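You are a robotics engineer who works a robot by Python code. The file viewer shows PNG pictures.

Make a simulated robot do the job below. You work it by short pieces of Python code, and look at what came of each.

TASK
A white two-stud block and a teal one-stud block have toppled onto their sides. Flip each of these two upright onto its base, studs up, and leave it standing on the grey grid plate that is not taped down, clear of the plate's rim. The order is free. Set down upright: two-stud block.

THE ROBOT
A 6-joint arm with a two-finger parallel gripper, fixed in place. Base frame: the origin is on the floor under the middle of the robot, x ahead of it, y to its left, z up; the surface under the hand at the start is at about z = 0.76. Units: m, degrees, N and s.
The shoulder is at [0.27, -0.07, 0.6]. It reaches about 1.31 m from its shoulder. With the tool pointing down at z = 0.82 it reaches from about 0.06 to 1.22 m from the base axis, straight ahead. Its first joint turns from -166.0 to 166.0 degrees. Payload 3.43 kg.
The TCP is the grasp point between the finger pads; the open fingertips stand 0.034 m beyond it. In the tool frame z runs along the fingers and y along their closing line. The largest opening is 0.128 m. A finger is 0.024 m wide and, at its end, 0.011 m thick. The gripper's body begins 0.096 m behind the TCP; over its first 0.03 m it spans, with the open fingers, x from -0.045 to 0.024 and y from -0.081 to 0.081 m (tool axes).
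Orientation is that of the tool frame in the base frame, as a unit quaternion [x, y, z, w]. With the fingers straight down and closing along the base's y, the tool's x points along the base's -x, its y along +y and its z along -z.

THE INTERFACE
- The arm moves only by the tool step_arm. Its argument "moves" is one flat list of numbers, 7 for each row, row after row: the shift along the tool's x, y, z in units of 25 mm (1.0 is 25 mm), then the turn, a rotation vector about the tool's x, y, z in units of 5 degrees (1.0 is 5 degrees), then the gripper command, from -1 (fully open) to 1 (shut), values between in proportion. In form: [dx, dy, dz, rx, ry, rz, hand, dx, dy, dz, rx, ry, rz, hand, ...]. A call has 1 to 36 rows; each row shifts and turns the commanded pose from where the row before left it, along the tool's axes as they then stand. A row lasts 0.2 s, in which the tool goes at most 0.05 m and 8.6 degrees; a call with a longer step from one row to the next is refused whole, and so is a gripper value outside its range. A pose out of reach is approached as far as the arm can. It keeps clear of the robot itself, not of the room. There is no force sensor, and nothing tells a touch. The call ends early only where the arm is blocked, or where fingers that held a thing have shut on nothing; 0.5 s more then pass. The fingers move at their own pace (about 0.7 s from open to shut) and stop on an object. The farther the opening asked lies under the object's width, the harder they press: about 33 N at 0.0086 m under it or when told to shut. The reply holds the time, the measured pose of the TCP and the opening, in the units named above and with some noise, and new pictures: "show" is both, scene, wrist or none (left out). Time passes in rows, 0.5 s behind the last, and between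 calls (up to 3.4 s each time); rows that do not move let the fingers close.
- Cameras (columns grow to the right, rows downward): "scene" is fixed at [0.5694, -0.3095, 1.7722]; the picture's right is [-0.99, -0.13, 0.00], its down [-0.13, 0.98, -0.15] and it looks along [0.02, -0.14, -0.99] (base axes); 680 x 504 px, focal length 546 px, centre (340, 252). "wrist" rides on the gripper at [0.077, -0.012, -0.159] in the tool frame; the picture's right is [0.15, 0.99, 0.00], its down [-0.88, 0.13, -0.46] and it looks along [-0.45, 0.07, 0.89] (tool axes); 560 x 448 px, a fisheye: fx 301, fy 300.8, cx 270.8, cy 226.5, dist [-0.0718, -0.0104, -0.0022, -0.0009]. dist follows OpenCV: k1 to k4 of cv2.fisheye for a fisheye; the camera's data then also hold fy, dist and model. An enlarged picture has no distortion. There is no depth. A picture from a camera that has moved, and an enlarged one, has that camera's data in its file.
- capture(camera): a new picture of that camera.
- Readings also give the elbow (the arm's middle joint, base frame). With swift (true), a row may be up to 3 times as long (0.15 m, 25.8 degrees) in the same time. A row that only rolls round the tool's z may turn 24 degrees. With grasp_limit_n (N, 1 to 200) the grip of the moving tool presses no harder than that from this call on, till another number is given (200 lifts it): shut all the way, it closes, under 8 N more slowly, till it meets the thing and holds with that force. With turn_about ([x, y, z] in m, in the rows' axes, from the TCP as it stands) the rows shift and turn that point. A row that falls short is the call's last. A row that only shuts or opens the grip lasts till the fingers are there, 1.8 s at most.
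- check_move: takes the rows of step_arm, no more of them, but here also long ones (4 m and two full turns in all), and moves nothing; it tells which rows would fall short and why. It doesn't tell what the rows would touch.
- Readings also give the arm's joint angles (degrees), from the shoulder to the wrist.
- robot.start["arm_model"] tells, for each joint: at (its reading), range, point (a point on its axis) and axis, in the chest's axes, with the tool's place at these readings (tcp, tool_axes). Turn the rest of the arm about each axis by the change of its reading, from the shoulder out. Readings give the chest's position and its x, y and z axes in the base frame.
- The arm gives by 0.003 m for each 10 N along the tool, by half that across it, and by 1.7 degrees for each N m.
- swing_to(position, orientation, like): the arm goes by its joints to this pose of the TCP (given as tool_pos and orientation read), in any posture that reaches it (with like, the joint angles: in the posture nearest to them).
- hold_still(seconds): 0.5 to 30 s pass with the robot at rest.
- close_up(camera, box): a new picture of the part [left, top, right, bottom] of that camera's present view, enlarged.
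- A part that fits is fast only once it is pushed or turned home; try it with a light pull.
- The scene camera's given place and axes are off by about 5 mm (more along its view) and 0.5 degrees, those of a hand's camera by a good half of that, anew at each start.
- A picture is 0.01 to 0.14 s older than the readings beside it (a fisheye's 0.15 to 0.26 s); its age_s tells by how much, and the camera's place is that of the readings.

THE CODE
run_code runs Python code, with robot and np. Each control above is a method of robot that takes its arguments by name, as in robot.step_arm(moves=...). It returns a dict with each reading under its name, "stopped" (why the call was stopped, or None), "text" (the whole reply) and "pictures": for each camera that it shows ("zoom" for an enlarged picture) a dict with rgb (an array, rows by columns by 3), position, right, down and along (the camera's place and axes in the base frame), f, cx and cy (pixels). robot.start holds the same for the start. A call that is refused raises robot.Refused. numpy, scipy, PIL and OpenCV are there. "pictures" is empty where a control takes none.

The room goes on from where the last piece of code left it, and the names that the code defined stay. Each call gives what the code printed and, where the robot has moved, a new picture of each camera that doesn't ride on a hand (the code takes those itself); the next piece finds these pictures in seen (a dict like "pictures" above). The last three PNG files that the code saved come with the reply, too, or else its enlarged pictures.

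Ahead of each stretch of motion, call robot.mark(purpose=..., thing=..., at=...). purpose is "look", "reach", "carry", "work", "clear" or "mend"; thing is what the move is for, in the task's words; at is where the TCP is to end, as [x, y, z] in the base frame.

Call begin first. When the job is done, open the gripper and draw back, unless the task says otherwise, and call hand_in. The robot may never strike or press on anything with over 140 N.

Request:
begin()

```text
The code runs in /workdir/runs/start0.
t: 0.0
tool_pos: [0.7608, -0.1269, 1.0441]
orientation: [0.0, 1.0, 0.0, 0.0]
gripper_width: 0.128
joint angles: [6.7, -2.7, 0.0, 83.3, 0.0, 99.4, -6.7]
elbow: [0.2866, -0.0723, 1.1722]
chest position: [0.2717, -0.0003, 0.5972]
chest axes: [[1.0, 0.0002, -0.0015], [-0.0002, 1.0, 0.0008], [0.0015, -0.0008, 1.0]]
at 0 s; pictures: scene
```

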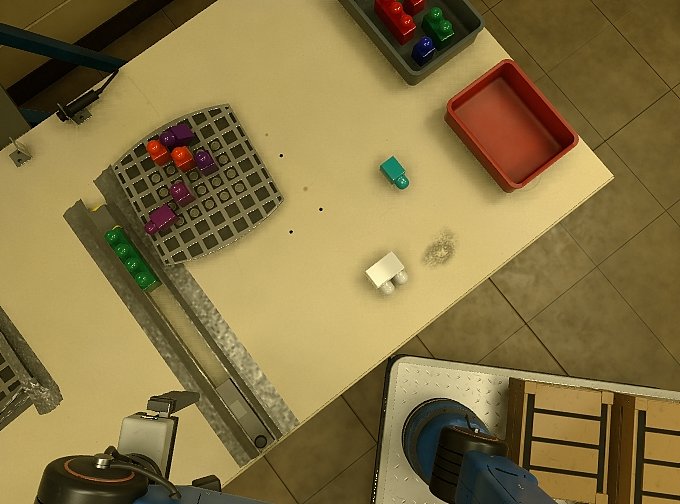

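```python
from PIL import Image
import json
print({k:v for k,v in robot.start.items() if k not in('pictures',)})
S=robot.start['pictures']['scene']
print({k:v for k,v in S.items() if k!='rgb'})
def cu(cam,box,name):
    r=robot.close_up(camera=cam,box=box)
    p=r['pictures']['zoom']
    Image.fromarray(p['rgb']).save(name)
    print({k:v for k,v in p.items() if k!='rgb'},p['rgb'].shape)
    return p
z1=cu('scene',[345,235,425,310],'z1.png')
z2=cu('scene',[355,135,435,210],'z2.png')
z3=cu('scene',[95,85,305,285],'z3.png')
```

```text
{'stopped': None, 'text': 't: 0.0\ntool_pos: [0.7608, -0.1269, 1.0441]\norientation: [0.0, 1.0, 0.0, 0.0]\ngripper_width: 0.128\njoint angles: [6.7, -2.7, 0.0, 83.3, 0.0, 99.4, -6.7]\nelbow: [0.2866, -0.0723, 1.1722]\nchest position: [0.2717, -0.0003, 0.5972]\nchest axes: [[1.0, 0.0002, -0.0015], [-0.0002, 1.0, 0.0008], [0.0015, -0.0008, 1.0]]', 't': 0.0, 'tool_pos': [0.7608, -0.1269, 1.0441], 'orientation': [0.0, 1.0, 0.0, 0.0], 'gripper_width': 0.128, 'joint angles': [6.7, -2.7, 0.0, 83.3, 0.0, 99.4, -6.7], 'elbow': [0.2866, -0.0723, 1.1722], 'chest position': [0.2717, -0.0003, 0.5972], 'chest axes': [[1.0, 0.0002, -0.0015], [-0.0002, 1.0, 0.0008], [0.0015, -0.0008, 1.0]], 'arm_model': {'at': [6.67, -2.7, 0.0, 83.31, 0.0, 99.36, -6.68], 'range': [[-164.0, 164.0], [-84.0, 118.0], [0.0, 0.0], [2.0, 147.0], [-164.0, 164.0], [-115.0, 115.0], [-172.0, 172.0]], 'point': [[-0.0006, -0.0696, -0.1633], [-0.0009, -0.0695, 0.0017], [-0.0092, -0.0684, 0.1732], [0.016, -0.0711, 0.5756], [0.1615, -0.0881, 0.6456], [0.4863, -0.1261, 0.7002], [0.4865, -0.1261, 0.6302]], 'axis': [[0.0015, -0.0008, -1.0], [0.1162, 0.9932, -0.0006], [0.0, 0.0, 0.0], [0.1162, 0.9932, -0.0006], [0.9797, -0.1145, 0.1648], [0.1162, 0.9932, -0.0006], [0.002, -0.0009, -1.0]], 'slides':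 [False, False, False, False, False, False, False], 'tcp': [0.4868, -0.1263, 0.4492], 'tool_axes': [[-1.0, -0.0002, -0.002], [-0.0002, 1.0, -0.0009], [0.002, -0.0009, -1.0]]}}
{'position': array([ 0.5694, -0.3095,  1.7722]), 'right': array([-0.9913, -0.1314,  0.    ]), 'down': array([-0.13  ,  0.9808, -0.1453]), 'along': array([ 0.0191, -0.144 , -0.9894]), 'f': 545.6, 'cx': 340.0, 'cy': 252.0, 'age_s': 0.024}
{'position': array([ 0.5694, -0.3095,  1.7722]), 'right': array([-0.9913, -0.1314,  0.    ]), 'down': array([-0.13  ,  0.9808, -0.1453]), 'along': array([ 0.0191, -0.144 , -0.9894]), 'f': 3666.3, 'cx': 37.6, 'cy': 114.2, 'age_s': 0.024} (504, 680, 3)
{'position': array([ 0.5694, -0.3095,  1.7722]), 'right': array([-0.9913, -0.1314,  0.    ]), 'down': array([-0.13  ,  0.9808, -0.1453]), 'along': array([ 0.0191, -0.144 , -0.9894]), 'f': 3666.3, 'cx': -29.6, 'cy': 786.2, 'age_s': 0.024} (504, 680, 3)
{'position': array([ 0.5694, -0.3095,  1.7722]), 'right': array([-0.9913, -0.1314,  0.    ]), 'down': array([-0.13  ,  0.9808, -0.1453]), 'along': array([ 0.0191, -0.144 , -0.9894]), 'f': 1374.9, 'cx': 692.8, 'cy': 420.8, 'age_s': 0.024} (504, 680, 3)
at 0 s; pictures: z1.png, z2.png, z3.png
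```

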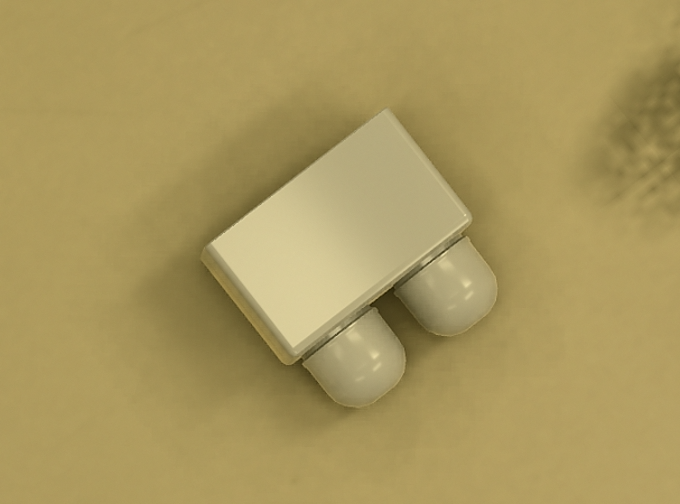

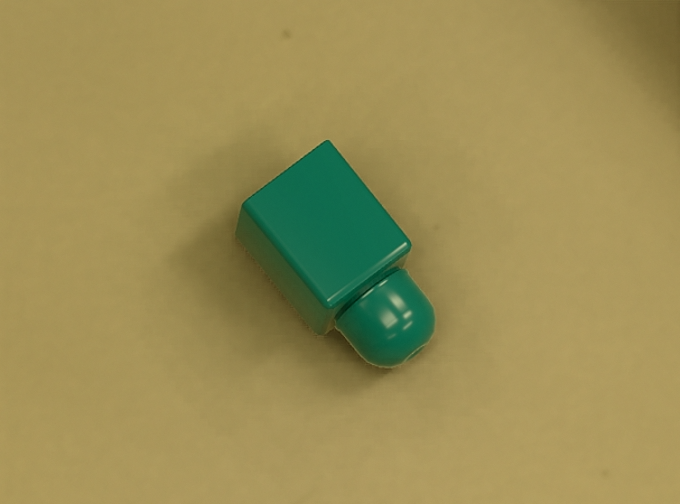

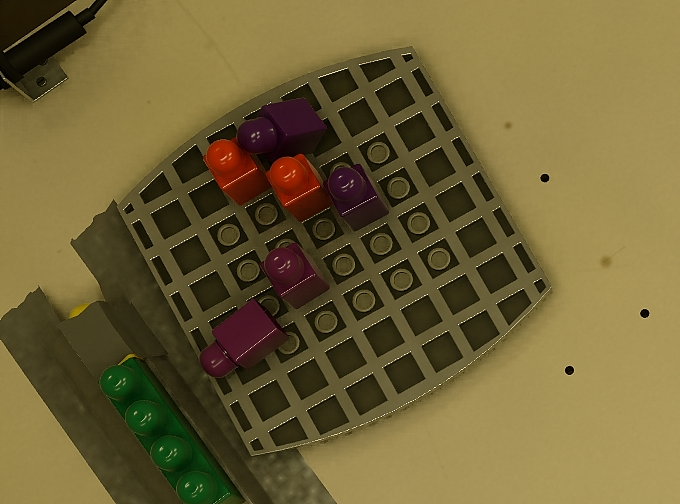

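```python
z4=cu('scene',[170,150,290,270],'z4.png')
z5=cu('scene',[0,280,300,504],'z5.png')
r=robot.capture(camera='wrist')
W=r['pictures']['wrist']
print({k:v for k,v in W.items() if k!='rgb'})
Image.fromarray(W['rgb']).save('w0.png')
```

```text
{'position': array([ 0.5694, -0.3095,  1.7722]), 'right': array([-0.9913, -0.1314,  0.    ]), 'down': array([-0.13  ,  0.9808, -0.1453]), 'along': array([ 0.0191, -0.144 , -0.9894]), 'f': 2291.4, 'cx': 802.0, 'cy': 428.4, 'age_s': 0.024} (504, 680, 3)
{'position': array([ 0.5694, -0.3095,  1.7722]), 'right': array([-0.9913, -0.1314,  0.    ]), 'down': array([-0.13  ,  0.9808, -0.1453]), 'along': array([ 0.0191, -0.144 , -0.9894]), 'f': 1227.6, 'cx': 765.0, 'cy': -63.0, 'age_s': 0.024} (504, 680, 3)
{'position': array([ 0.6827, -0.1407,  1.2024]), 'right': array([-1.475e-01,  9.891e-01,  4.000e-04]), 'down': array([0.8809, 0.1311, 0.4548]), 'along': array([ 0.4497,  0.0675, -0.8906]), 'f': 301.0, 'cx': 270.8, 'cy': 226.5, 'fy': 300.8, 'dist': array([-0.0718, -0.0104, -0.0022, -0.0009]), 'model': 'fisheye', 'age_s': 0.17}
at 0 s; pictures: z4.png, z5.png, w0.png
```

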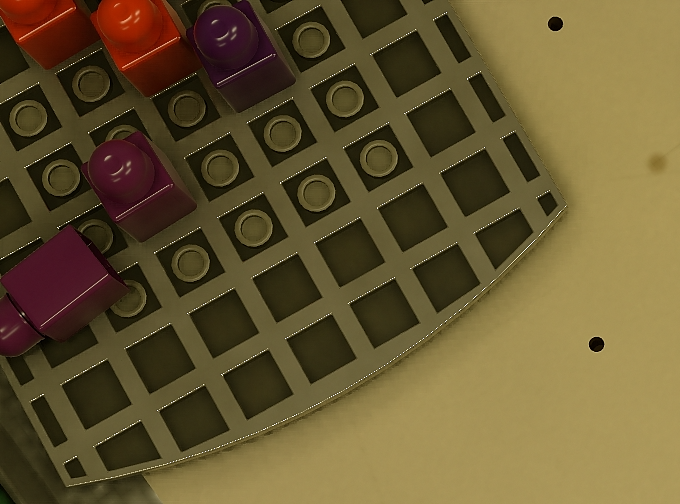

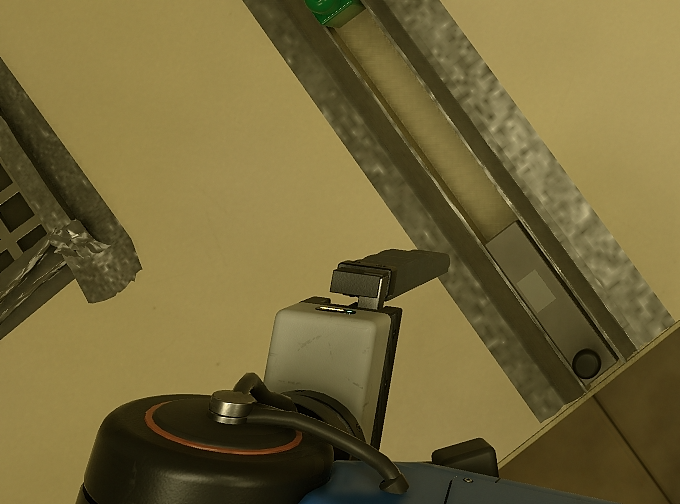

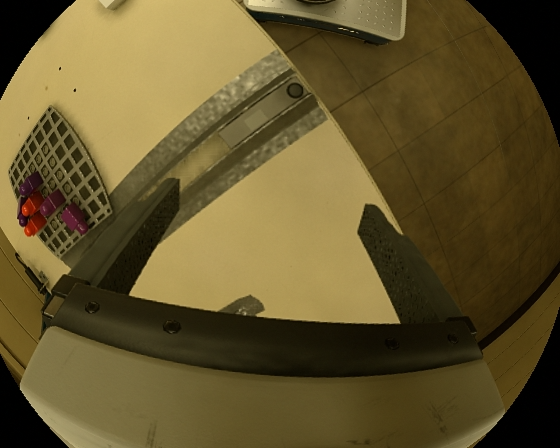

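```python
import cv2
from scipy.spatial.transform import Rotation as Rot, Slerp
from scipy.optimize import least_squares
np.set_printoptions(precision=4,suppress=True,linewidth=150)
def ray(P,u,v):
    if P.get('model')=='fisheye':
        K=np.array([[P['f'],0,P['cx']],[0,P['fy'],P['cy']],[0,0,1.]])
        x,y=cv2.fisheye.undistortPoints(np.array([[[u,v]]],float),K,np.array(P['dist'],float))[0,0]
    else:
        x,y=(u-P['cx'])/P['f'],(v-P['cy'])/P['f']
    d=np.array(P['along'])+x*np.array(P['right'])+y*np.array(P['down'])
    return np.array(P['position']),d/np.linalg.norm(d)
def onz(P,u,v,z):
    o,d=ray(P,u,v); return o+d*(z-o[2])/d[2]
def proj(P,X):
    X=np.atleast_2d(X)-P['position']
    c=np.stack([X@P['right'],X@P['down'],X@P['along']],1)
    if P.get('model')=='fisheye':
        r=np.hypot(c[:,0],c[:,1]); th=np.arctan2(r,c[:,2]); k=P['dist']
        td=th*(1+k[0]*th**2+k[1]*th**4+k[2]*th**6+k[3]*th**8)
        return np.stack([P['cx']+P['f']*td*c[:,0]/r,P['cy']+P['fy']*td*c[:,1]/r],1)
    return np.stack([P['cx']+P['f']*c[:,0]/c[:,2],P['cy']+P['f']*c[:,1]/c[:,2]],1)
def tri(*obs):
    A=np.zeros((3,3));b=np.zeros(3);rs=[ray(*o) for o in obs]
    for o,d in rs:
        M=np.eye(3)-np.outer(d,d);A+=M;b+=M@o
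    X=np.linalg.solve(A,b)
    return X,[float(np.linalg.norm(np.cross(X-o,d))) for o,d in rs]
wc=np.array([onz(z1,*p,0.791) for p in [(201,252),(388,107),(474,220),(291,362)]])
tc=np.array([onz(z2,*p,0.791) for p in [(241,204),(328,139),(413,245),(328,309)]])
for c in(wc,tc):
    print(c,c.mean(0),[np.linalg.norm(c[i]-c[(i+1)%4]) for i in range(4)],[np.degrees(np.arctan2(*(c[(i+1)%4]-c[i])[1::-1])) for i in range(4)])
print('plate',[onz(z3,*p,0.77) for p in [(117,204),(412,46),(551,289),(251,456)]])
w1=cu('wrist',[0,90,130,270],'w1.png')
w2=cu('wrist',[30,0,150,130],'w2.png')
w3=cu('wrist',[200,40,340,160],'w3.png')
```

```text
[[ 0.5398 -0.4209  0.791 ]
 [ 0.4946 -0.4667  0.791 ]
 [ 0.468  -0.4392  0.791 ]
 [ 0.5122 -0.3947  0.791 ]] [ 0.5037 -0.4304  0.791 ] [np.float64(0.06435054007492601), np.float64(0.038260025954711264), np.float64(0.06271175629879666), np.float64(0.038063083922747584)] [np.float64(-134.65538880013332), np.float64(134.01012664494098), np.float64(45.16744193537943), np.float64(-43.52929681410045)]
[[ 0.5355 -0.6237  0.791 ]
 [ 0.5138 -0.6454  0.791 ]
 [ 0.4869 -0.6183  0.791 ]
 [ 0.5081 -0.5971  0.791 ]] [ 0.5111 -0.6211  0.791 ] [np.float64(0.03069633983560928), np.float64(0.038170311818594635), np.float64(0.029949215855756734), np.float64(0.03818499822916125)] [np.float64(-134.96757643893193), np.float64(134.73542967729136), np.float64(45.05394308990134), np.float64(-44.143379494824096)]
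plate [array([ 1.041 , -0.5621,  0.77  ]), array([ 0.8406, -0.7152,  0.77  ]), array([ 0.7069, -0.5401,  0.77  ]), array([ 0.9068, -0.3869,  0.77  ])]
{'position': array([ 0.6827, -0.1407,  1.2024]), 'right': array([-0.1475,  0.9891,  0.0004]), 'down': array([0.8809, 0.1311, 0.4548]), 'along': array([ 0.4497,  0.0675, -0.8906]), 'f': 234.4, 'cx': 502.5, 'cy': 502.5, 'age_s': 0.17} (560, 560, 3)
{'position': array([ 0.6827, -0.1407,  1.2024]), 'right': array([-0.1475,  0.9891,  0.0004]), 'down': array([0.8809, 0.1311, 0.4548]), 'along': array([ 0.4497,  0.0675, -0.8906]), 'f': 314.1, 'cx': 673.4, 'cy': 673.4, 'age_s': 0.17} (560, 560, 3)
{'position': array([ 0.6827, -0.1407,  1.2024]), 'right': array([-0.1475,  0.9891,  0.0004]), 'down': array([0.8809, 0.1311, 0.4548]), 'along': array([ 0.4497,  0.0675, -0.8906]), 'f': 971.5, 'cx': 283.3, 'cy': 763.1, 'age_s': 0.17} (560, 560, 3)
at 0 s; pictures: w1.png, w2.png, w3.png
```

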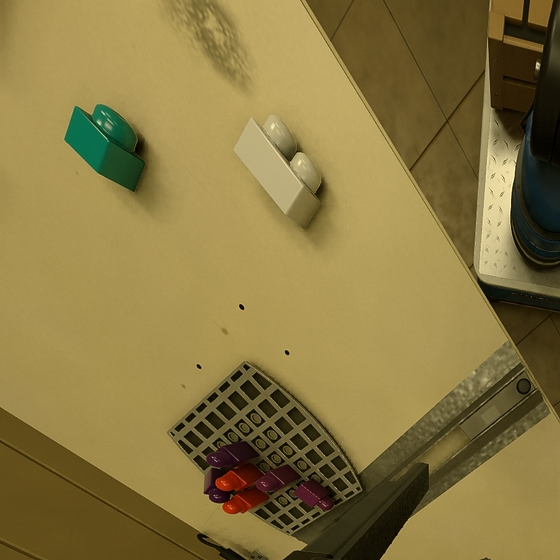

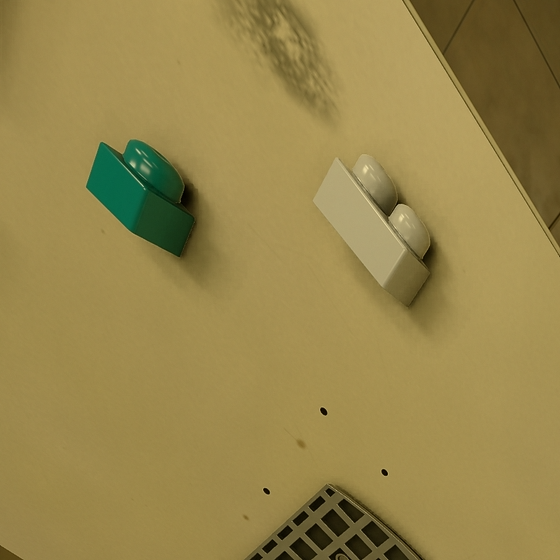

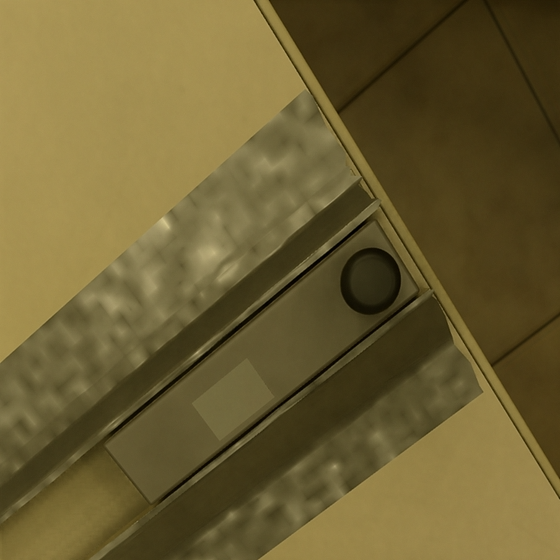

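```python
print('dotA',tri((z3,644.5,313.5),(w2,323.7,411.3)))
print('dotB',tri((z3,569.5,370.5),(w2,384.5,472.7)))
print('dotC',tri((z3,544.7,178),(w2,266.4,491.1)))
print('pl near',tri((z3,551,289),(w2,329,484)))
print('pl 2',tri((z3,412,46),(w1,167,433)))
print('pl 4',tri((z3,251,456),(w1,361,491)))
for a,b in zip([(201,252),(388,107),(474,220),(291,362)],[(382,287),(313,200),(336,157),(405,247)]): print('w',tri((z1,*a),(w2,*b)))
for a,b in zip([(241,204),(328,139),(413,245),(328,309)],[(130,231),(86,186),(102,142),(147,188)]): print('t',tri((z2,*a),(w2,*b)))
print('btn',tri((z5,586,363),(w3,371,281)))
AM=robot.start['arm_model'];CP=np.array(robot.start['chest position']);CA=np.array(robot.start['chest axes']).T
def fk(q,allp=False):
    R=np.eye(3);t=np.zeros(3);pts=[]
    for i in range(7):
        a=np.array(AM['axis'][i]);p=np.array(AM['point'][i])
        pts.append(CP+CA@(R@p+t))
        if np.linalg.norm(a)<.5: continue
        Ri=Rot.from_rotvec(a/np.linalg.norm(a)*np.radians(q[i]-AM['at'][i])).as_matrix()
        t=t+R@(p-Ri@p);R=R@Ri
    P=CP+CA@(R@np.array(AM['tcp'])+t);RR=CA@R@np.array(AM['tool_axes']).T
    return (P,RR,np.array(pts)) if allp else (P,RR)
def ik(P,R,q0):
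    idx=[0,1,3,4,5,6]
    def f(x):
        q=np.zeros(7);q[idx]=x;p,r=fk(q)
        return np.r_[(p-P)*3,Rot.from_matrix(r@R.T).as_rotvec()]
    s=least_squares(f,np.array(q0)[idx],method='lm');q=np.zeros(7);q[idx]=s.x
    return q,np.linalg.norm(s.fun)
def toolR(yaw,tilt):
    # yaw: heading h opposite to tool x when vertical; tilt>0: fingers lean toward h (camera below)
    return (Rot.from_euler('z',yaw,degrees=True)*Rot.from_euler('y',-tilt,degrees=True)*Rot.from_quat([0,1,0,0])).as_matrix()
q0=np.array(robot.start['joint angles'])
print(fk(q0))
print(toolR(-45,45))
for nm,P in(('w',[0.49,-0.417,0.795]),('t',[0.497,-0.607,0.795])):
    for tl in (35,45,55):
        for back in(0,0.06):
            R=toolR(-45,tl);print(nm,tl,back,ik(np.array(P)-back*R[:,2],R,q0))
for yaw in(-142.5,-52.5,37.5,127.5):
    for tl in(-35,-45,-55):
        print(yaw,tl,ik(np.array([0.8,-0.53,0.81]),toolR(yaw,tl),[40,20,0,83,0,80,-40-yaw]))
```

```text
dotA (array([ 0.6382, -0.5324,  0.7659]), [0.0029848547771400423, 0.0029848547771400818])
dotB (array([ 0.6879, -0.482 ,  0.7659]), [0.0031946550206395177, 0.0031946550206392995])
dotC (array([ 0.7281, -0.6258,  0.7673]), [0.003432583084831569, 0.0034325830848313528])
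pl near (array([ 0.7088, -0.5385,  0.7786]), [0.003104249158537379, 0.0031042491585375077])
pl 2 (array([ 0.8425, -0.7111,  0.78  ]), [0.0045006227726150485, 0.004500622772614861])
pl 4 (array([ 0.9038, -0.3843,  0.7885]), [0.00333839073806243, 0.003338390738062337])
w (array([ 0.5422, -0.4212,  0.7984]), [0.0023797863016252825, 0.0023797863016252617])
w (array([ 0.4969, -0.4675,  0.7936]), [0.0023843694696146483, 0.002384369469614363])
w (array([ 0.4709, -0.4405,  0.7943]), [0.003066402023586503, 0.0030664020235864607])
w (array([ 0.5147, -0.3954,  0.7985]), [0.0023513282050583446, 0.002351328205058414])
t (array([ 0.5384, -0.6227,  0.7975]), [0.002916335542961249, 0.0029163355429612948])
t (array([ 0.5168, -0.6449,  0.7958]), [0.0029359886314296244, 0.002935988631429349])
t (array([ 0.4903, -0.6185,  0.7949]), [0.003327296893237217, 0.003327296893237135])
t (array([ 0.5108, -0.5968,  0.7957]), [0.0026762386728274965, 0.0026762386728274128])
btn (array([ 0.6819, -0.1063,  0.7896]), [0.0006868587480642387, 0.0006868587480642191])
(array([ 0.759 , -0.1271,  1.0457]), array([[-1.    , -0.0002, -0.    ],
       [-0.0002,  1.    , -0.    ],
       [ 0.    , -0.    , -1.    ]]))
[[-0.5     0.7071  0.5   ]
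 [ 0.5     0.7071 -0.5   ]
 [-0.7071  0.     -0.7071]]
w 35 0 (array([ 64.4466, -24.6515,   0.    , 136.1855,  18.7175,  36.5037, -31.3537]), np.float64(9.517004270743584e-16))
w 35 0.06 (array([ 67.1833, -29.7369,   0.    , 133.0264,  17.7815,  45.1505, -31.2021]), np.float64(7.233991866295027e-16))
w 45 0 (array([ 67.1014, -27.4127,   0.    , 141.1494,  34.738 ,  27.8199, -47.5288]), np.float64(5.685668901729259e-16))
w 45 0.06 (array([ 71.6322, -33.6876,   0.    , 138.9604,  31.5743,  37.2414, -45.5824]), np.float64(5.793157324638556e-16))
w 55 0 (array([ 69.9192, -29.173 ,   0.    , 146.1995,  63.3244,  22.7089, -76.3359]), np.float64(7.723403611134786e-16))
w 55 0.06 (array([ 76.8515, -36.5827,   0.    , 145.0502,  53.1747,  32.6736, -67.9462]), np.float64(9.669629465647773e-16))
t 35 0 (array([ 74.0649,  -5.0262,   0.    , 120.9002,  28.2611,  36.0385, -47.9595]), np.float64(9.825912293950346e-16))
t 35 0.06 (array([ 76.329 ,  -9.6157,   0.    , 119.1783,  26.1321,  42.6071, -46.342 ]), np.float64(8.754598251930734e-16))
t 45 0 (array([ 76.2648,  -6.7834,   0.    , 126.1612,  48.9376,  29.1137, -68.3028]), np.float64(1.957691891612833e-15))
t 45 0.06 (array([ 79.5159, -12.1831,   0.    , 125.6434,  43.8726,  35.3069, -64.0352]), np.float64(1.1899894984523367e-15))
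t 55 0 (array([  78.3544,   -7.5173,    0.    ,  131.2212, -102.2321,  -27.4373,   83.0502]), np.float64(8.147771229151993e-16))
t 55 0.06 (array([  82.6565,  -13.5125,    0.    ,  131.9219, -111.4013,  -32.508 ,   91.0584]), np.float64(1.621590637855858e-15))
-142.5 -35 (array([52.8762, 17.1654,  0.    , 91.9145, 36.4938, 74.6725, 78.4952]), np.float64(1.6503814849748528e-15))
-142.5 -45 (array([55.6667, 18.0124,  0.    , 94.0944, 46.511 , 76.6985, 71.9159]), np.float64(4.689789639071835e-16))
-142.5 -55 (array([57.997 , 19.2839,  0.    , 96.3447, 55.9515, 79.7744, 65.7845]), np.float64(5.299533171957914e-16))
-52.5 -35 (array([ 42.9722,  33.6483,   0.    ,  65.6971,   6.0294, 115.1574,  10.4119]), np.float64(1.1254554424043386e-15))
-52.5 -45 (array([ 43.3355,  37.9768,   0.    ,  61.3779,   7.9151, 125.0175,  11.0813]), np.float64(2.6070775405193534e-16))
-52.5 -55 (array([ 43.6199,  41.9224,   0.    ,  58.1183,  10.17  , 134.179 ,  12.2578]), np.float64(3.630387408283202e-16))
37.5 -35 (array([ 30.0789,  22.7622,   0.    ,  83.5322, -32.0225,  88.8661, -62.5456]), np.float64(4.521007954059635e-16))
37.5 -45 (array([ 27.7328,  24.7399,   0.    ,  83.7992, -40.0162,  93.2163, -59.5625]), np.float64(1.2298716716799551e-15))
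37.5 -55 (array([ 25.8299,  26.8428,   0.    ,  84.4659, -47.6126,  97.7117, -57.1443]), np.float64(7.600534496479188e-16))
127.5 -35 (array([  38.0984,    5.0051,    0.    ,  108.0464,  -14.8998,   33.7029, -155.6294]), np.float64(7.646707187460453e-16))
127.5 -45 (array([  37.1944,    2.8698,    0.    ,  114.0692,  -30.1455,   21.8213, -140.708 ]), np.float64(6.697164385584881e-16))
127.5 -55 (array([  36.345 ,    1.7058,    0.    ,  119.6995,  -70.7308,   13.974 , -100.3691]), np.float64(1.5141443728097419e-15))
at 0 s; pictures: none, as the robot has not moved
```

```python
from PIL import ImageDraw
zp=0.777
pc=np.array([onz(z3,*p,zp) for p in [(117,204),(412,46),(551,289),(251,456)]])
PC=pc.mean(0);A=(pc[0]-pc[1]+pc[3]-pc[2]);A/=np.linalg.norm(A);B=np.cross([0,0,1],A)
print(PC,A,B,np.degrees(np.arctan2(A[1],A[0])),(pc-PC)@np.c_[A,B])
def rect(P,C,A,B,half=0.16,n=960):
    g=np.linspace(-half,half,n);aa,bb=np.meshgrid(g,-g)
    X=C+aa.reshape(-1,1)*A+bb.reshape(-1,1)*B
    uv=proj(P,X).reshape(n,n,2).astype(np.float32)
    im=Image.fromarray(cv2.remap(P['rgb'],uv[...,0],uv[...,1],cv2.INTER_CUBIC));d=ImageDraw.Draw(im)
    for k in np.arange(-0.14,0.141,0.02):
        x=(k+half)/(2*half)*(n-1)
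        d.line([(x,0),(x,10)],fill='white');d.text((x,12),'%d'%round(k*1000),fill='white')
        d.line([(0,x),(10,x)],fill='white');d.text((12,x),'%d'%round(-k*1000),fill='white')
    return im
rect(z3,PC,A,B).save('rect.png')
z6=cu('scene',[235,165,295,225],'z6.png')
w4=cu('wrist',[30,100,110,200],'w4.png')
```

```text
[ 0.8717 -0.5494  0.777 ] [0.7941 0.6078 0.    ] [-0.6078  0.7941  0.    ] 37.43053724839118 [[ 0.1252 -0.1096]
 [-0.1253 -0.1094]
 [-0.125   0.1094]
 [ 0.1251  0.1096]]
{'position': array([ 0.5694, -0.3095,  1.7722]), 'right': array([-0.9913, -0.1314,  0.    ]), 'down': array([-0.13  ,  0.9808, -0.1453]), 'along': array([ 0.0191, -0.144 , -0.9894]), 'f': 4582.9, 'cx': 970.0, 'cy': 730.8, 'age_s': 0.024} (504, 680, 3)
{'position': array([ 0.6827, -0.1407,  1.2024]), 'right': array([-0.1475,  0.9891,  0.0004]), 'down': array([0.8809, 0.1311, 0.4548]), 'along': array([ 0.4497,  0.0675, -0.8906]), 'f': 774.5, 'cx': 1032.7, 'cy': 590.3, 'age_s': 0.17} (560, 560, 3)
at 0 s; pictures: rect.png, z6.png, w4.png
```

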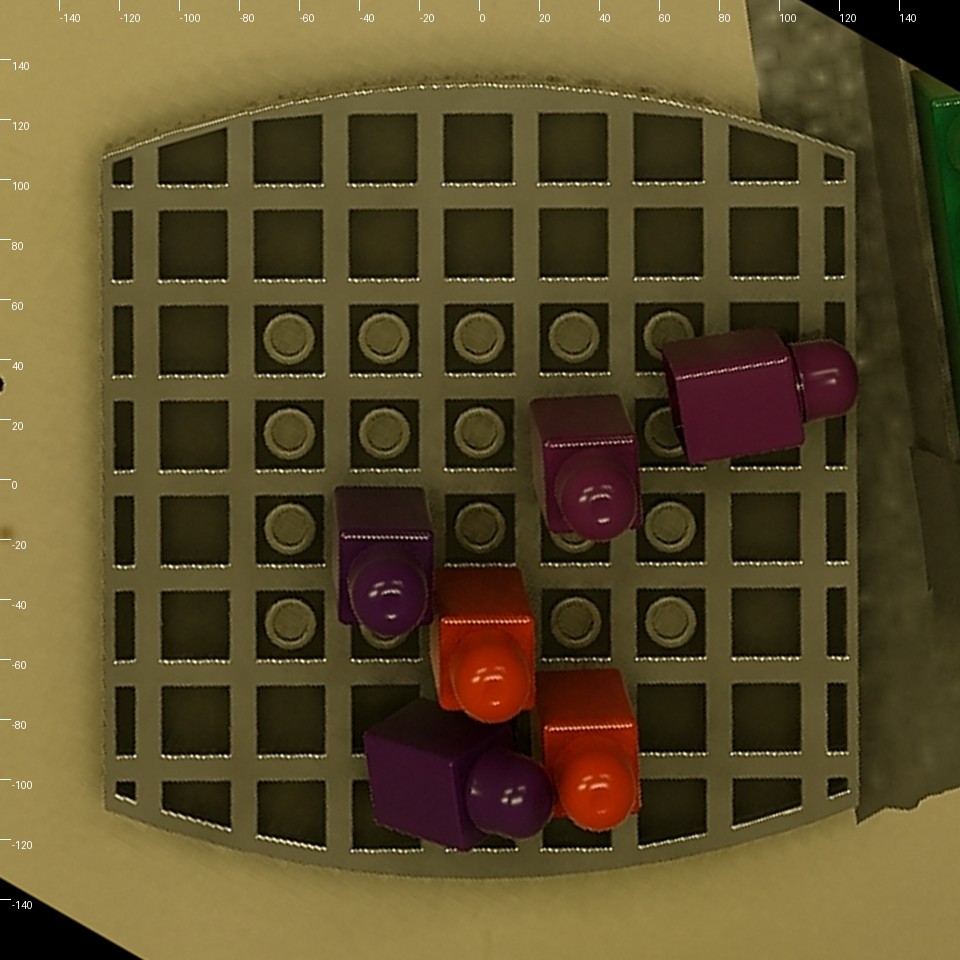

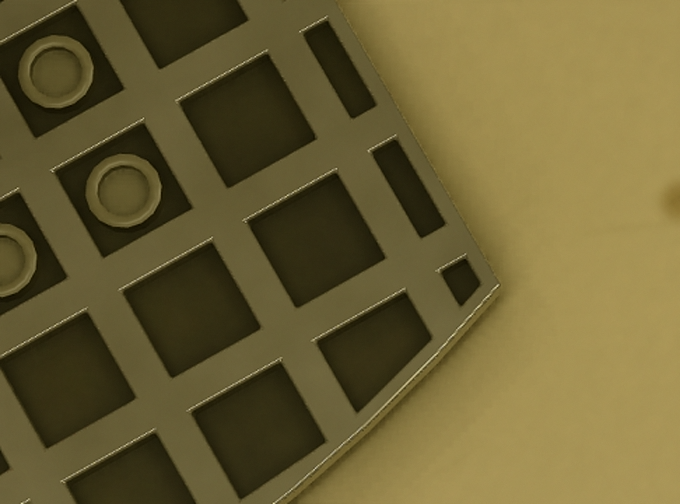

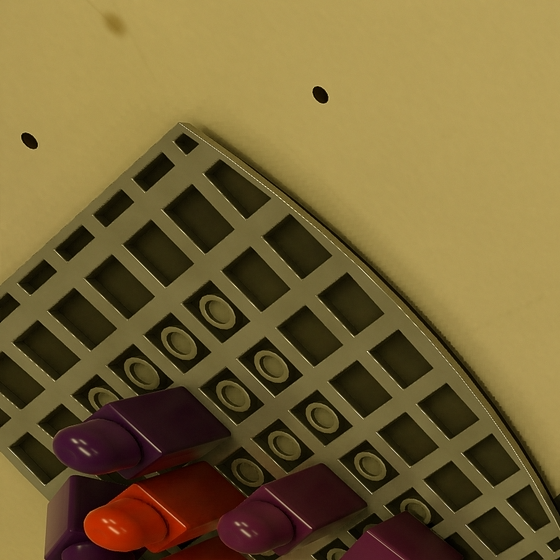

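```python
f1=cu('wrist',[145,160,205,220],'f1.png')
f2=cu('wrist',[340,190,400,250],'f2.png')
cmdP=np.array(robot.start['tool_pos']);cmdR=Rot.from_quat(robot.start['orientation']).as_matrix();cmdG=-1.0;qn=q0.copy()
def gcmd(w): return 1-2*w/0.128
def ease(n):
    t=np.arange(1,n+1)/n
    ta=0.3;v=1/(1-ta)
    return np.where(t<ta,v*t*t/(2*ta),np.where(t>1-ta,1-v*(1-t)**2/(2*ta),v*(t-ta/2)))
def path(P1,R1,n,g1=None,ctrl=()):
    g1=cmdG if g1 is None else g1
    pts=[cmdP]+[np.array(c) for c in ctrl]+[np.array(P1)]
    sl=Slerp([0,1],Rot.from_matrix([cmdR,R1]));out=[]
    for s in np.clip(ease(n),0,1):
        p=list(pts)
        while len(p)>1: p=[(1-s)*a+s*b for a,b in zip(p,p[1:])]
        out.append((p[0],sl(s).as_matrix(),cmdG+(g1-cmdG)*s))
    return out
def rows(ps):
    P,R=cmdP,cmdR;m=[]
    for p,r,g in ps:
        m.append(np.r_[R.T@(p-P)/0.025,np.degrees(Rot.from_matrix(R.T@r).as_rotvec())/5,np.clip(g,-1,1)]);P,R=p,r
    return np.array(m)
def preview(ps,step=2):
    m=rows(ps);print('max step',np.linalg.norm(m[:,:3],axis=1).max()*0.025,np.linalg.norm(m[:,3:6],axis=1).max()*5)
    q=qn
    for i,(p,r,g) in enumerate(ps):
        q,e=ik(p,r,q)
        if i%step==0 or i==len(ps)-1: print(i,p.round(3),r[:,2].round(2),q.round(0))
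    print(robot.check_move(moves=m.ravel().tolist())['text'])
def go(ps,**kw):
    global cmdP,cmdR,cmdG,qn,last
    last=robot.step_arm(moves=rows(ps).ravel().tolist(),**kw)
    cmdP,cmdR,cmdG=ps[-1];qn=np.array(last['joint angles'])
    print(last['text']);print('stopped',last['stopped'],'err',np.array(last['tool_pos'])-cmdP,np.degrees((Rot.from_quat(last['orientation'])*Rot.from_matrix(cmdR).inv()).as_rotvec()))
    return last
zt=0.763
U=np.array([-1,1,0])/2**.5
tealC=np.array([0.513,-0.621,zt])
Rg=toolR(-45,45)
Pg=tealC+U*(0.039-0.019)+[0,0,0.0375]
Ppre=Pg-0.08*Rg[:,2]
ps=path(Ppre,Rg,20,gcmd(0.066),ctrl=[Ppre-0.09*Rg[:,2]+[0.06,0.03,0.02]])
preview(ps)
```

```text
{'position': array([ 0.6827, -0.1407,  1.2024]), 'right': array([-0.1475,  0.9891,  0.0004]), 'down': array([0.8809, 0.1311, 0.4548]), 'along': array([ 0.4497,  0.0675, -0.8906]), 'f': 2089.0, 'cx': 994.9, 'cy': 557.8, 'age_s': 0.17} (560, 560, 3)
{'position': array([ 0.6827, -0.1407,  1.2024]), 'right': array([-0.1475,  0.9891,  0.0004]), 'down': array([0.8809, 0.1311, 0.4548]), 'along': array([ 0.4497,  0.0675, -0.8906]), 'f': 2089.0, 'cx': -454.6, 'cy': 329.4, 'age_s': 0.17} (560, 560, 3)
max step 0.05405456536370071 4.485673544274159
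0 [ 0.757 -0.131  1.043] [ 0. -0. -1.] [ 7. -3.  0. 84. -0. 99. -7.]
2 [ 0.731 -0.165  1.033] [ 0.04 -0.02 -1.  ] [11. -6.  0. 88. -1. 95. -9.]
4 [ 0.681 -0.229  1.014] [ 0.11 -0.05 -0.99] [ 21. -11.   0.  96.  -1.  89. -15.]
6 [ 0.619 -0.312  0.987] [ 0.2  -0.11 -0.97] [ 36. -16.   0. 103.   2.  80. -24.]
8 [ 0.565 -0.386  0.959] [ 0.29 -0.18 -0.94] [ 51. -18.   0. 109.   7.  71. -34.]
10 [ 0.522 -0.449  0.932] [ 0.36 -0.25 -0.9 ] [ 63. -18.   0. 113.  14.  62. -42.]
12 [ 0.49  -0.5    0.906] [ 0.42 -0.33 -0.84] [ 72. -17.   0. 117.  22.  54. -50.]
14 [ 0.469 -0.538  0.882] [ 0.47 -0.41 -0.78] [ 77. -15.   0. 121.  31.  46. -55.]
16 [ 0.461 -0.558  0.866] [ 0.49 -0.47 -0.73] [ 80. -14.   0. 123.  37.  41. -60.]
18 [ 0.459 -0.566  0.858] [ 0.5  -0.5  -0.71] [ 80. -14.   0. 125.  41.  38. -62.]
19 [ 0.459 -0.567  0.857] [ 0.5  -0.5  -0.71] [ 80. -14.   0. 125.  42.  38. -62.]
every row is in reach
at 0 s; pictures: scene, f1.png, f2.png
```

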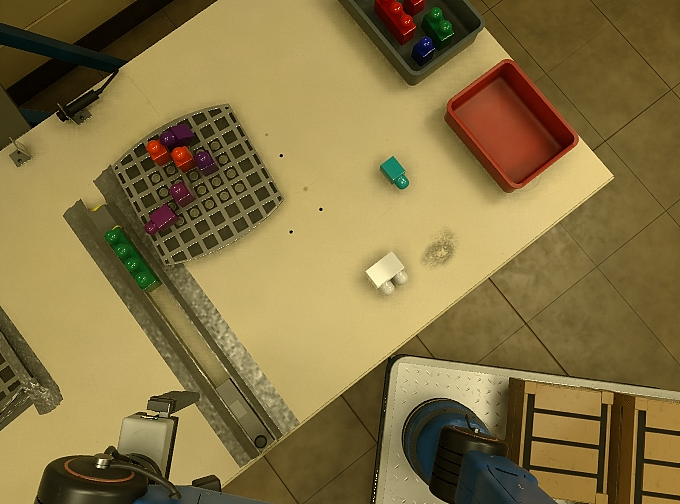

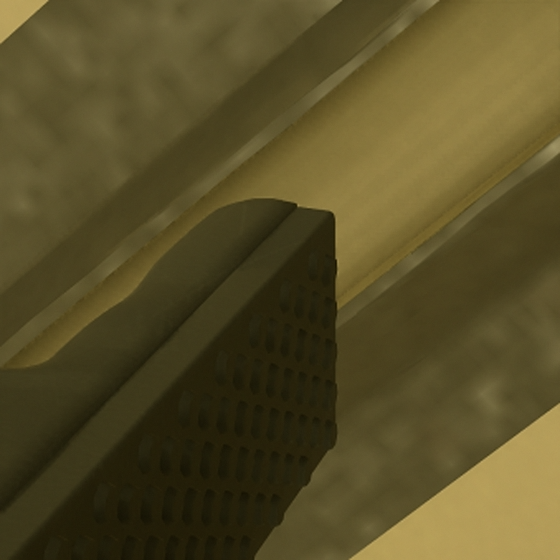

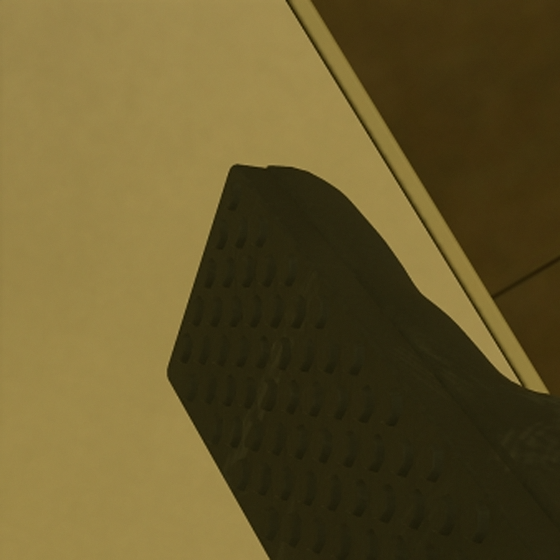

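```python
P0=cmdP.copy();R0=cmdR.copy()
print(proj(f1,[P0+R0@[x,-0.064,0.034] for x in(0.012,-0.012)]),'obs (335,211),(336,447)')
print(proj(f2,[P0+R0@[x,0.064,0.034] for x in(0.012,-0.012)]),'obs (232,163),(166,373)')
robot.mark(purpose='reach',thing='teal one-stud block',at=Pg.tolist())
ps=path(Ppre,Rg,23,gcmd(0.066),ctrl=[Ppre-0.09*Rg[:,2]+[0.06,0.03,0.02]])
r=go(ps,show='wrist')
W1=r['pictures']['wrist'];Image.fromarray(W1['rgb']).save('w.png')
print({k:v for k,v in W1.items() if k!='rgb'})
```

```text
[[366.088  179.2011]
 [363.1684 410.7406]] obs (335,211),(336,447)
[[225.3138 136.6349]
 [157.4287 349.7155]] obs (232,163),(166,373)
t: 5.7
tool_pos: [0.4582, -0.5671, 0.8594]
orientation: [0.354, 0.853, -0.147, 0.354]
gripper_width: 0.068
joint angles: [80.7, -14.3, 0.0, 124.6, 42.0, 38.4, -62.1]
elbow: [0.2562, 0.0282, 1.1652]
joints allow a turn about the tool's z of: [230.0, -110.0]
chest position: [0.2715, -0.0004, 0.5973]
chest axes: [[1.0, 0.0, -0.0011], [0.0, 1.0, 0.001], [0.0011, -0.001, 1.0]]
stopped None err [-0.0007 -0.0002  0.0023] [-0.0634 -0.0512 -0.081 ]
{'position': array([ 0.3315, -0.4576,  0.9176]), 'right': array([ 0.6252,  0.7736, -0.104 ]), 'down': array([ 0.3024, -0.1173,  0.9459]), 'along': array([ 0.7196, -0.6228, -0.3071]), 'f': 301.0, 'cx': 270.8, 'cy': 226.5, 'fy': 300.8, 'dist': array([-0.0718, -0.0104, -0.0022, -0.0009]), 'model': 'fisheye', 'age_s': 0.172}
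at 6 s; pictures: scene, w.png
```

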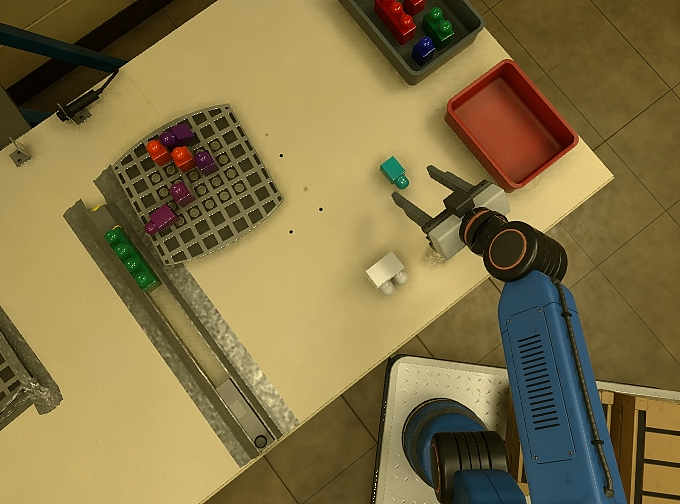

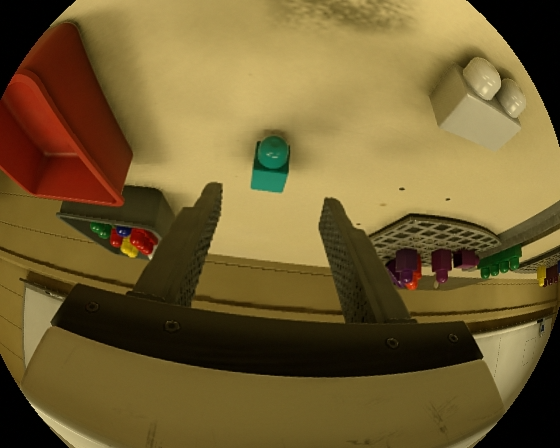

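```python
P1=np.array(r['tool_pos']);R1=cmdR.copy()
a1=cu('wrist',[230,120,310,200],'a1.png')
a2=cu('wrist',[350,160,460,270],'a2.png')
a3=cu('scene',[370,145,470,225],'a3.png')
for i in range(4):
    rr=robot.capture(camera='wrist');print(rr.get('tool_pos'),rr.get('gripper_width'),rr['pictures']['wrist']['position'])
```

```text
{'position': array([ 0.3315, -0.4576,  0.9176]), 'right': array([ 0.6252,  0.7736, -0.104 ]), 'down': array([ 0.3024, -0.1173,  0.9459]), 'along': array([ 0.7196, -0.6228, -0.3071]), 'f': 1941.3, 'cx': 285.3, 'cy': 731.2, 'age_s': 0.172} (560, 560, 3)
{'position': array([ 0.3315, -0.4576,  0.9176]), 'right': array([ 0.6252,  0.7736, -0.104 ]), 'down': array([ 0.3024, -0.1173,  0.9459]), 'along': array([ 0.7196, -0.6228, -0.3071]), 'f': 1095.9, 'cx': -297.1, 'cy': 333.6, 'age_s': 0.172} (560, 560, 3)
{'position': array([ 0.5694, -0.3095,  1.7722]), 'right': array([-0.9913, -0.1314,  0.    ]), 'down': array([-0.13  ,  0.9808, -0.1453]), 'along': array([ 0.0191, -0.144 , -0.9894]), 'f': 3437.2, 'cx': -164.0, 'cy': 674.1, 'age_s': 0.026} (504, 680, 3)
None None [ 0.3315 -0.4576  0.9176]
None None [ 0.3315 -0.4576  0.9176]
None None [ 0.3315 -0.4576  0.9176]
None None [ 0.3315 -0.4576  0.9176]
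at 6 s; pictures: a1.png, a2.png, a3.png
```

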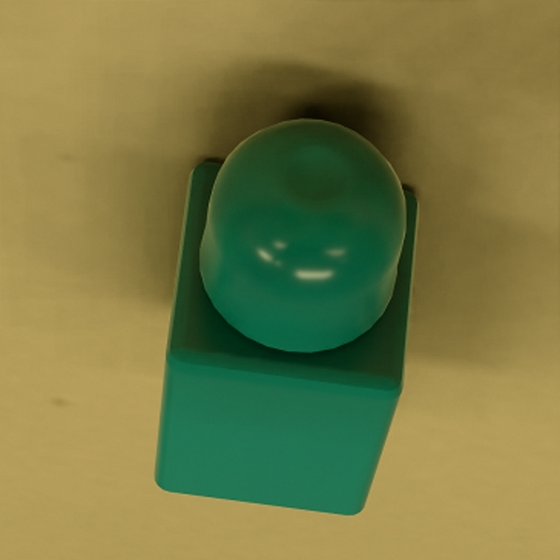

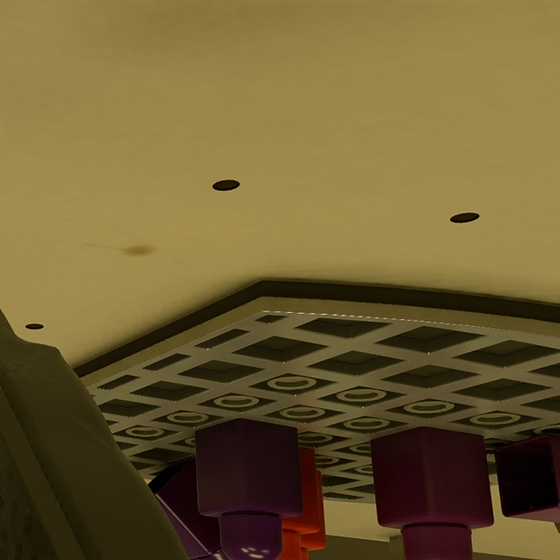

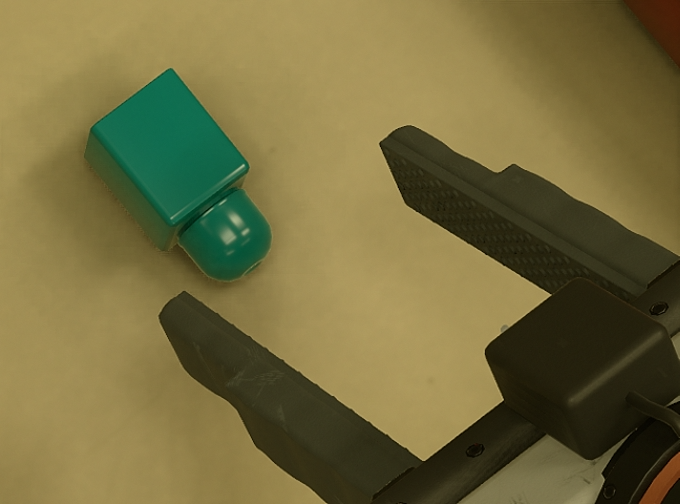

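```python
a4=cu('wrist',[430,55,530,150],'a4.png')
a5=cu('wrist',[190,140,350,260],'a5.png')
a6=cu('wrist',[390,195,440,245],'a6.png')
```

```text
{'position': array([ 0.3315, -0.4576,  0.9176]), 'right': array([ 0.6252,  0.7736, -0.104 ]), 'down': array([ 0.3024, -0.1173,  0.9459]), 'along': array([ 0.7196, -0.6228, -0.3071]), 'f': 303.4, 'cx': -90.9, 'cy': 650.5, 'age_s': 0.172} (560, 560, 3)
{'position': array([ 0.3315, -0.4576,  0.9176]), 'right': array([ 0.6252,  0.7736, -0.104 ]), 'down': array([ 0.3024, -0.1173,  0.9459]), 'along': array([ 0.7196, -0.6228, -0.3071]), 'f': 986.1, 'cx': 282.8, 'cy': 374.5, 'age_s': 0.172} (560, 560, 3)
{'position': array([ 0.3315, -0.4576,  0.9176]), 'right': array([ 0.6252,  0.7736, -0.104 ]), 'down': array([ 0.3024, -0.1173,  0.9459]), 'along': array([ 0.7196, -0.6228, -0.3071]), 'f': 2089.0, 'cx': -846.1, 'cy': 332.8, 'age_s': 0.172} (560, 560, 3)
at 6 s; pictures: a4.png, a5.png, a6.png
```

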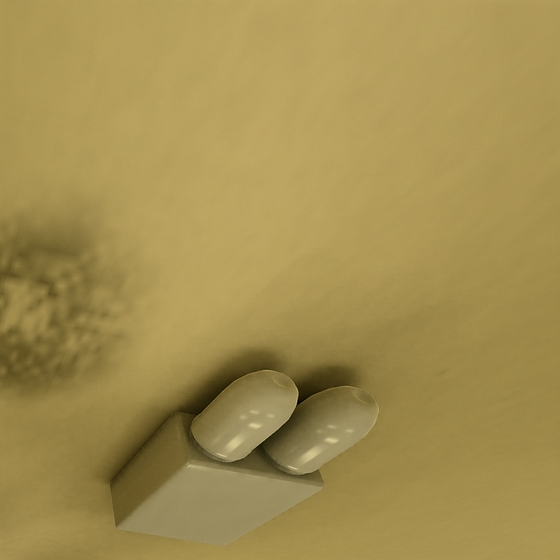

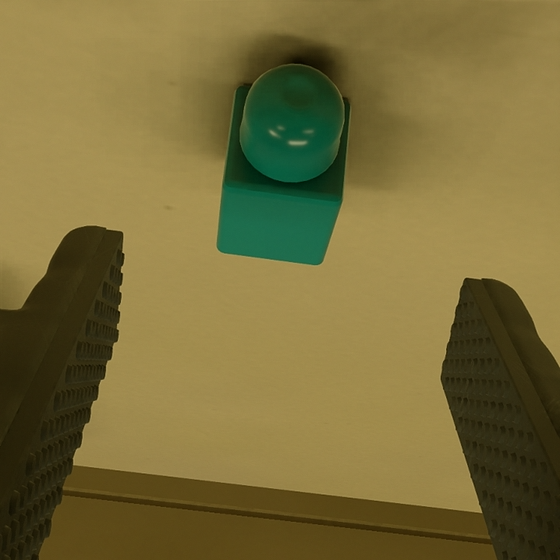

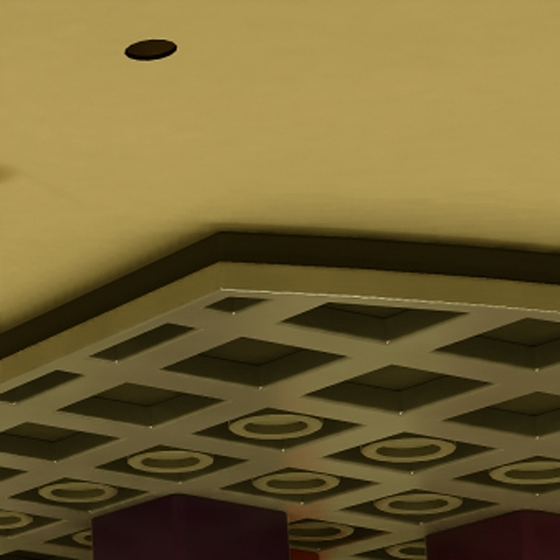

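```python
poses={0:(P0,R0),1:(cmdP.copy(),cmdR.copy())}
for k,Wk in((0,W),(1,W1)):
    p,R=poses[k];print(R.T@(Wk['position']-p),R.T@Wk['along'])
names=dict(sp=3,sr=3,wp=3,wr=3,zt=1,zp=1,pl=3,pitch=1,dA=2,dB=2,dC=2,cn=2,teal=3,white=3,dim=4,o0=1,o1=1,ft=2,e0=6,e1=6)
init=dict(zt=[.763],zp=[.777],pl=[.872,-.549,np.radians(37.4)],pitch=[.0317],dA=[.638,-.532],dB=[.688,-.482],dC=[.728,-.626],cn=[.709,-.538],teal=[.512,-.621,np.radians(135)],white=[.505,-.43,np.radians(135)],dim=[.031,.038,.063,.031],o0=[.128],o1=[.067],ft=[.012,.034])
def unpack(x):
    d={};i=0
    for k,n in names.items(): d[k]=x[i:i+n];i+=n
    return d
def corr(P,d,k):
    Q=dict(P)
    if k is None: Rr=Rot.from_rotvec(d['sr']).as_matrix();Q['position']=P['position']+d['sp']
    else:
        R=poses[k][1];e=d.get('e%d'%k,np.zeros(6))
        Rr=Rot.from_rotvec(R@d['wr']+e[3:]).as_matrix();Q['position']=P['position']+R@d['wp']+e[:3]
    for a in('right','down','along'):Q[a]=Rr@P[a]
    return Q
def pt(d,s):
    t=s[0]
    if t in('dA','dB','dC'): return np.r_[d[t],d['zt']+0.0003]
    if t=='cn': return np.r_[d['cn'],d['zp'] if s[1] else d['zt']]
    if t=='ring':
        x,y,a=d['pl'];c,sn=np.cos(a),np.sin(a);p=d['pitch'][0]
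        return np.array([x+p*(s[1]*c-s[2]*sn),y+p*(s[1]*sn+s[2]*c),d['zp'][0]])
    if t in('teal','white'):
        x,y,a=d[t];u=np.array([np.cos(a),np.sin(a),0]);w=np.array([u[1],-u[0],0])
        L=d['dim'][0] if t=='teal' else d['dim'][2];H=d['dim'][0] if t=='teal' else d['dim'][3]
        return np.array([x,y,d['zt'][0]+s[3]*H])+u*s[1]*d['dim'][1]/2+w*s[2]*L/2
    if t=='f':
        p,R=poses[s[1]];e=d['e%d'%s[1]]
        return p+e[:3]+R@[s[2]*d['ft'][0],s[3]*d['o%d'%s[1]][0]/2,d['ft'][1]]
obs=[]
def add(P,k,sig,lst):
    for s,uv in lst: obs.append((P,k,s,np.array(uv,float),sig))
add(z3,None,.7,[(('dA',),(644.5,313.5)),(('dB',),(569.5,370.5)),(('dC',),(544.7,178)),(('ring',-2,-.5),(398,187.5)),(('ring',-1,1.5),(401.5,279.5)),(('ring',-1,.5),(381,243.5)),(('ring',0,1.5),(363.5,300.5)),(('ring',0,.5),(343.5,265)),(('ring',2,-1.5),(229,235)),(('ring',1,1.5),(325.5,321.5))])
add(z6,None,1.5,[(('ring',-2,1.5),(123.5,190)),(('ring',-2,.5),(55.5,71.5)),(('cn',1),(499,284))])
add(z2,None,2,[(('teal',-1,1,1),(240,204)),(('teal',-1,-1,1),(328,137.5)),(('teal',1,-1,1),(414,246)),(('teal',1,1,1),(327,311))])
add(z1,None,3,[(('white',-1,1,1),(201,250)),(('white',-1,-1,1),(388,106)),(('white',1,-1,1),(475,218)),(('white',1,1,1),(290,360))])
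add(a3,None,3,[(('f',1,-1,-1),(378,143)),(('f',1,1,-1),(405,204)),(('f',1,-1,1),(185,290))])
add(w2,0,.7,[(('dA',),(323.7,411.3)),(('dB',),(384.5,472.7)),(('dC',),(266.4,491.1))])
add(w2,0,2,[(('white',-1,1,1),(382,287)),(('white',-1,-1,1),(313,200)),(('white',1,-1,1),(336,156)),(('white',-1,1,0),(409,307)),(('teal',-1,1,1),(130,231)),(('teal',-1,-1,1),(85,186)),(('teal',1,-1,1),(102,141)),(('teal',-1,1,0),(180,258))])
add(w4,0,1,[(('dB',),(320.3,94.7)),(('dC',),(29,141)),(('ring',-2,1.5),(217,312)),(('ring',-2,.5),(179,343.5)),(('ring',-2,-.5),(141,373.5)),(('ring',-1,1.5),(269,367)),(('ring',-1,.5),(233,396)),(('ring',0,1.5),(321.5,418)),(('ring',0,.5),(284,445)),(('ring',1,1.5),(369.5,466))])
add(f1,0,4,[(('f',0,1,-1),(336,210)),(('f',0,-1,-1),(334,445))])
add(f2,0,4,[(('f',0,1,1),(232,163)),(('f',0,-1,1),(166,373))])
add(a1,1,3,[(('teal',-1,1,1),(362,518)),(('teal',-1,-1,1),(153,489)),(('teal',1,-1,1),(168,358)),(('teal',1,1,1),(403,388)),(('teal',1,-1,0),(193,156)),(('teal',1,1,0),(421,186))])
add(a2,1,1,[(('dA',),(226,185)),(('dB',),(464.7,217.5)),(('dC',),(34.5,326.5)),(('ring',0,1.5),(429,408))])
add(a6,1,1.5,[(('ring',-2,1.5),(275.5,426.5)),(('ring',-2,.5),(170,461.5)),(('ring',-2,-.5),(77.5,492.5)),(('ring',-1,1.5),(408,450)),(('ring',-1,.5),(295.5,483.5)),(('ring',0,.5),(417,504.5)),(('cn',1),(220,288)),(('cn',0),(219,231))])
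add(a4,1,2,[(('white',-1,-1,1),(115,527)),(('white',-1,-1,0),(110,483)),(('white',-1,1,1),(222,546)),(('white',1,1,1),(324,486)),(('white',1,-1,0),(177,410))])
add(a5,1,2,[(('f',1,1,-1),(123,232)),(('f',1,1,1),(465,277)),(('f',1,-1,1),(441,377))])
opri={'o0':(.128,.0005),'o1':(.067,.001)}
def res(x):
    d=unpack(x);r=[]
    for P,k,s,uv,sig in obs: r+=list((proj(corr(P,d,k),pt(d,s))[0]-uv)/sig)
    r+=list(d['sp']/[.005,.005,.008])+list(d['sr']/np.radians(.5))+list(d['wp']/.003)+list(d['wr']/np.radians(.3))
    r+=list((d['ft']-[.012,.034])/.0005)
    for k,(m,s) in opri.items(): r.append((d[k][0]-m)/s)
    for k in names:
        if k[0]=='e': r+=list(d[k][:3]/.0006)+list(d[k][3:]/np.radians(.08))
    return np.array(r)
def solve():
    global D,sol
    x0=np.concatenate([np.array(init.get(k,np.zeros(n)),float) for k,n in names.items()])
    sol=least_squares(res,x0,x_scale=0.001,loss='soft_l1');D=unpack(sol.x)
    sd=unpack(np.sqrt(np.diag(np.linalg.inv(sol.jac.T@sol.jac))))
    for k in names: print(k,D[k],sd[k])
    rr=res(sol.x);print('rms',rr.std())
    for i,o in enumerate(obs):
        if abs(rr[2*i:2*i+2]).max()>2: print(o[1],o[2],rr[2*i:2*i+2])
solve()
print(np.degrees([D['teal'][2],D['white'][2],D['pl'][2]]))
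```

```text
[ 0.0781 -0.0138 -0.1583] [-0.4497  0.0675  0.8906]
[ 0.0755 -0.0128 -0.1611] [-0.454   0.0684  0.8884]
sp [0.0011 0.0011 0.0027] [0.004  0.004  0.0025]
sr [-0.0011 -0.0018 -0.0069] [0.0041 0.004  0.0035]
wp [0.0022 0.0019 0.0056] [0.0007 0.0006 0.0009]
wr [0.0028 0.0041 0.0089] [0.0025 0.0037 0.0028]
zt [0.7598] [0.0013]
zp [0.7718] [0.0014]
pl [ 0.8753 -0.5534  0.6517] [0.0014 0.0016 0.0041]
pitch [0.032] [0.0001]
dA [ 0.6371 -0.5338] [0.001 0.001]
dB [ 0.6874 -0.4834] [0.001 0.001]
dC [ 0.727  -0.6299] [0.0011 0.0015]
cn [ 0.709  -0.5429] [0.0012 0.0012]
teal [ 0.5116 -0.622   2.3495] [0.0008 0.001  0.0085]
white [ 0.5057 -0.4309  2.339 ] [0.0009 0.0007 0.0104]
dim [0.0306 0.0388 0.0624 0.0302] [0.0002 0.0004 0.0007 0.0008]
o0 [0.1285] [0.0006]
o1 [0.0696] [0.0006]
ft [0.0117 0.0338] [0.0003 0.0005]
e0 [-0.0001 -0.0002  0.0003  0.0007 -0.0075  0.0009] [0.0006 0.0006 0.0007 0.0015 0.0041 0.0017]
e1 [ 0.0001  0.0002 -0.0003  0.0034  0.0014 -0.0036] [0.0006 0.0006 0.0007 0.0034 0.0021 0.0024]
rms 1.0624809465238114
None ('cn', 1) [-2.1171  0.3147]
0 ('f', 0, 1, -1) [0.382  2.0496]
1 ('cn', 0) [-1.8235 -5.4867]
1 ('f', 1, 1, -1) [-0.3292 -4.1598]
1 ('f', 1, 1, 1) [-0.7258 -4.3405]
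1 ('f', 1, -1, 1) [-0.5888 -3.5178]
[134.6168 134.0161  37.3385]
at 6 s; pictures: none, as the robot has not moved
```

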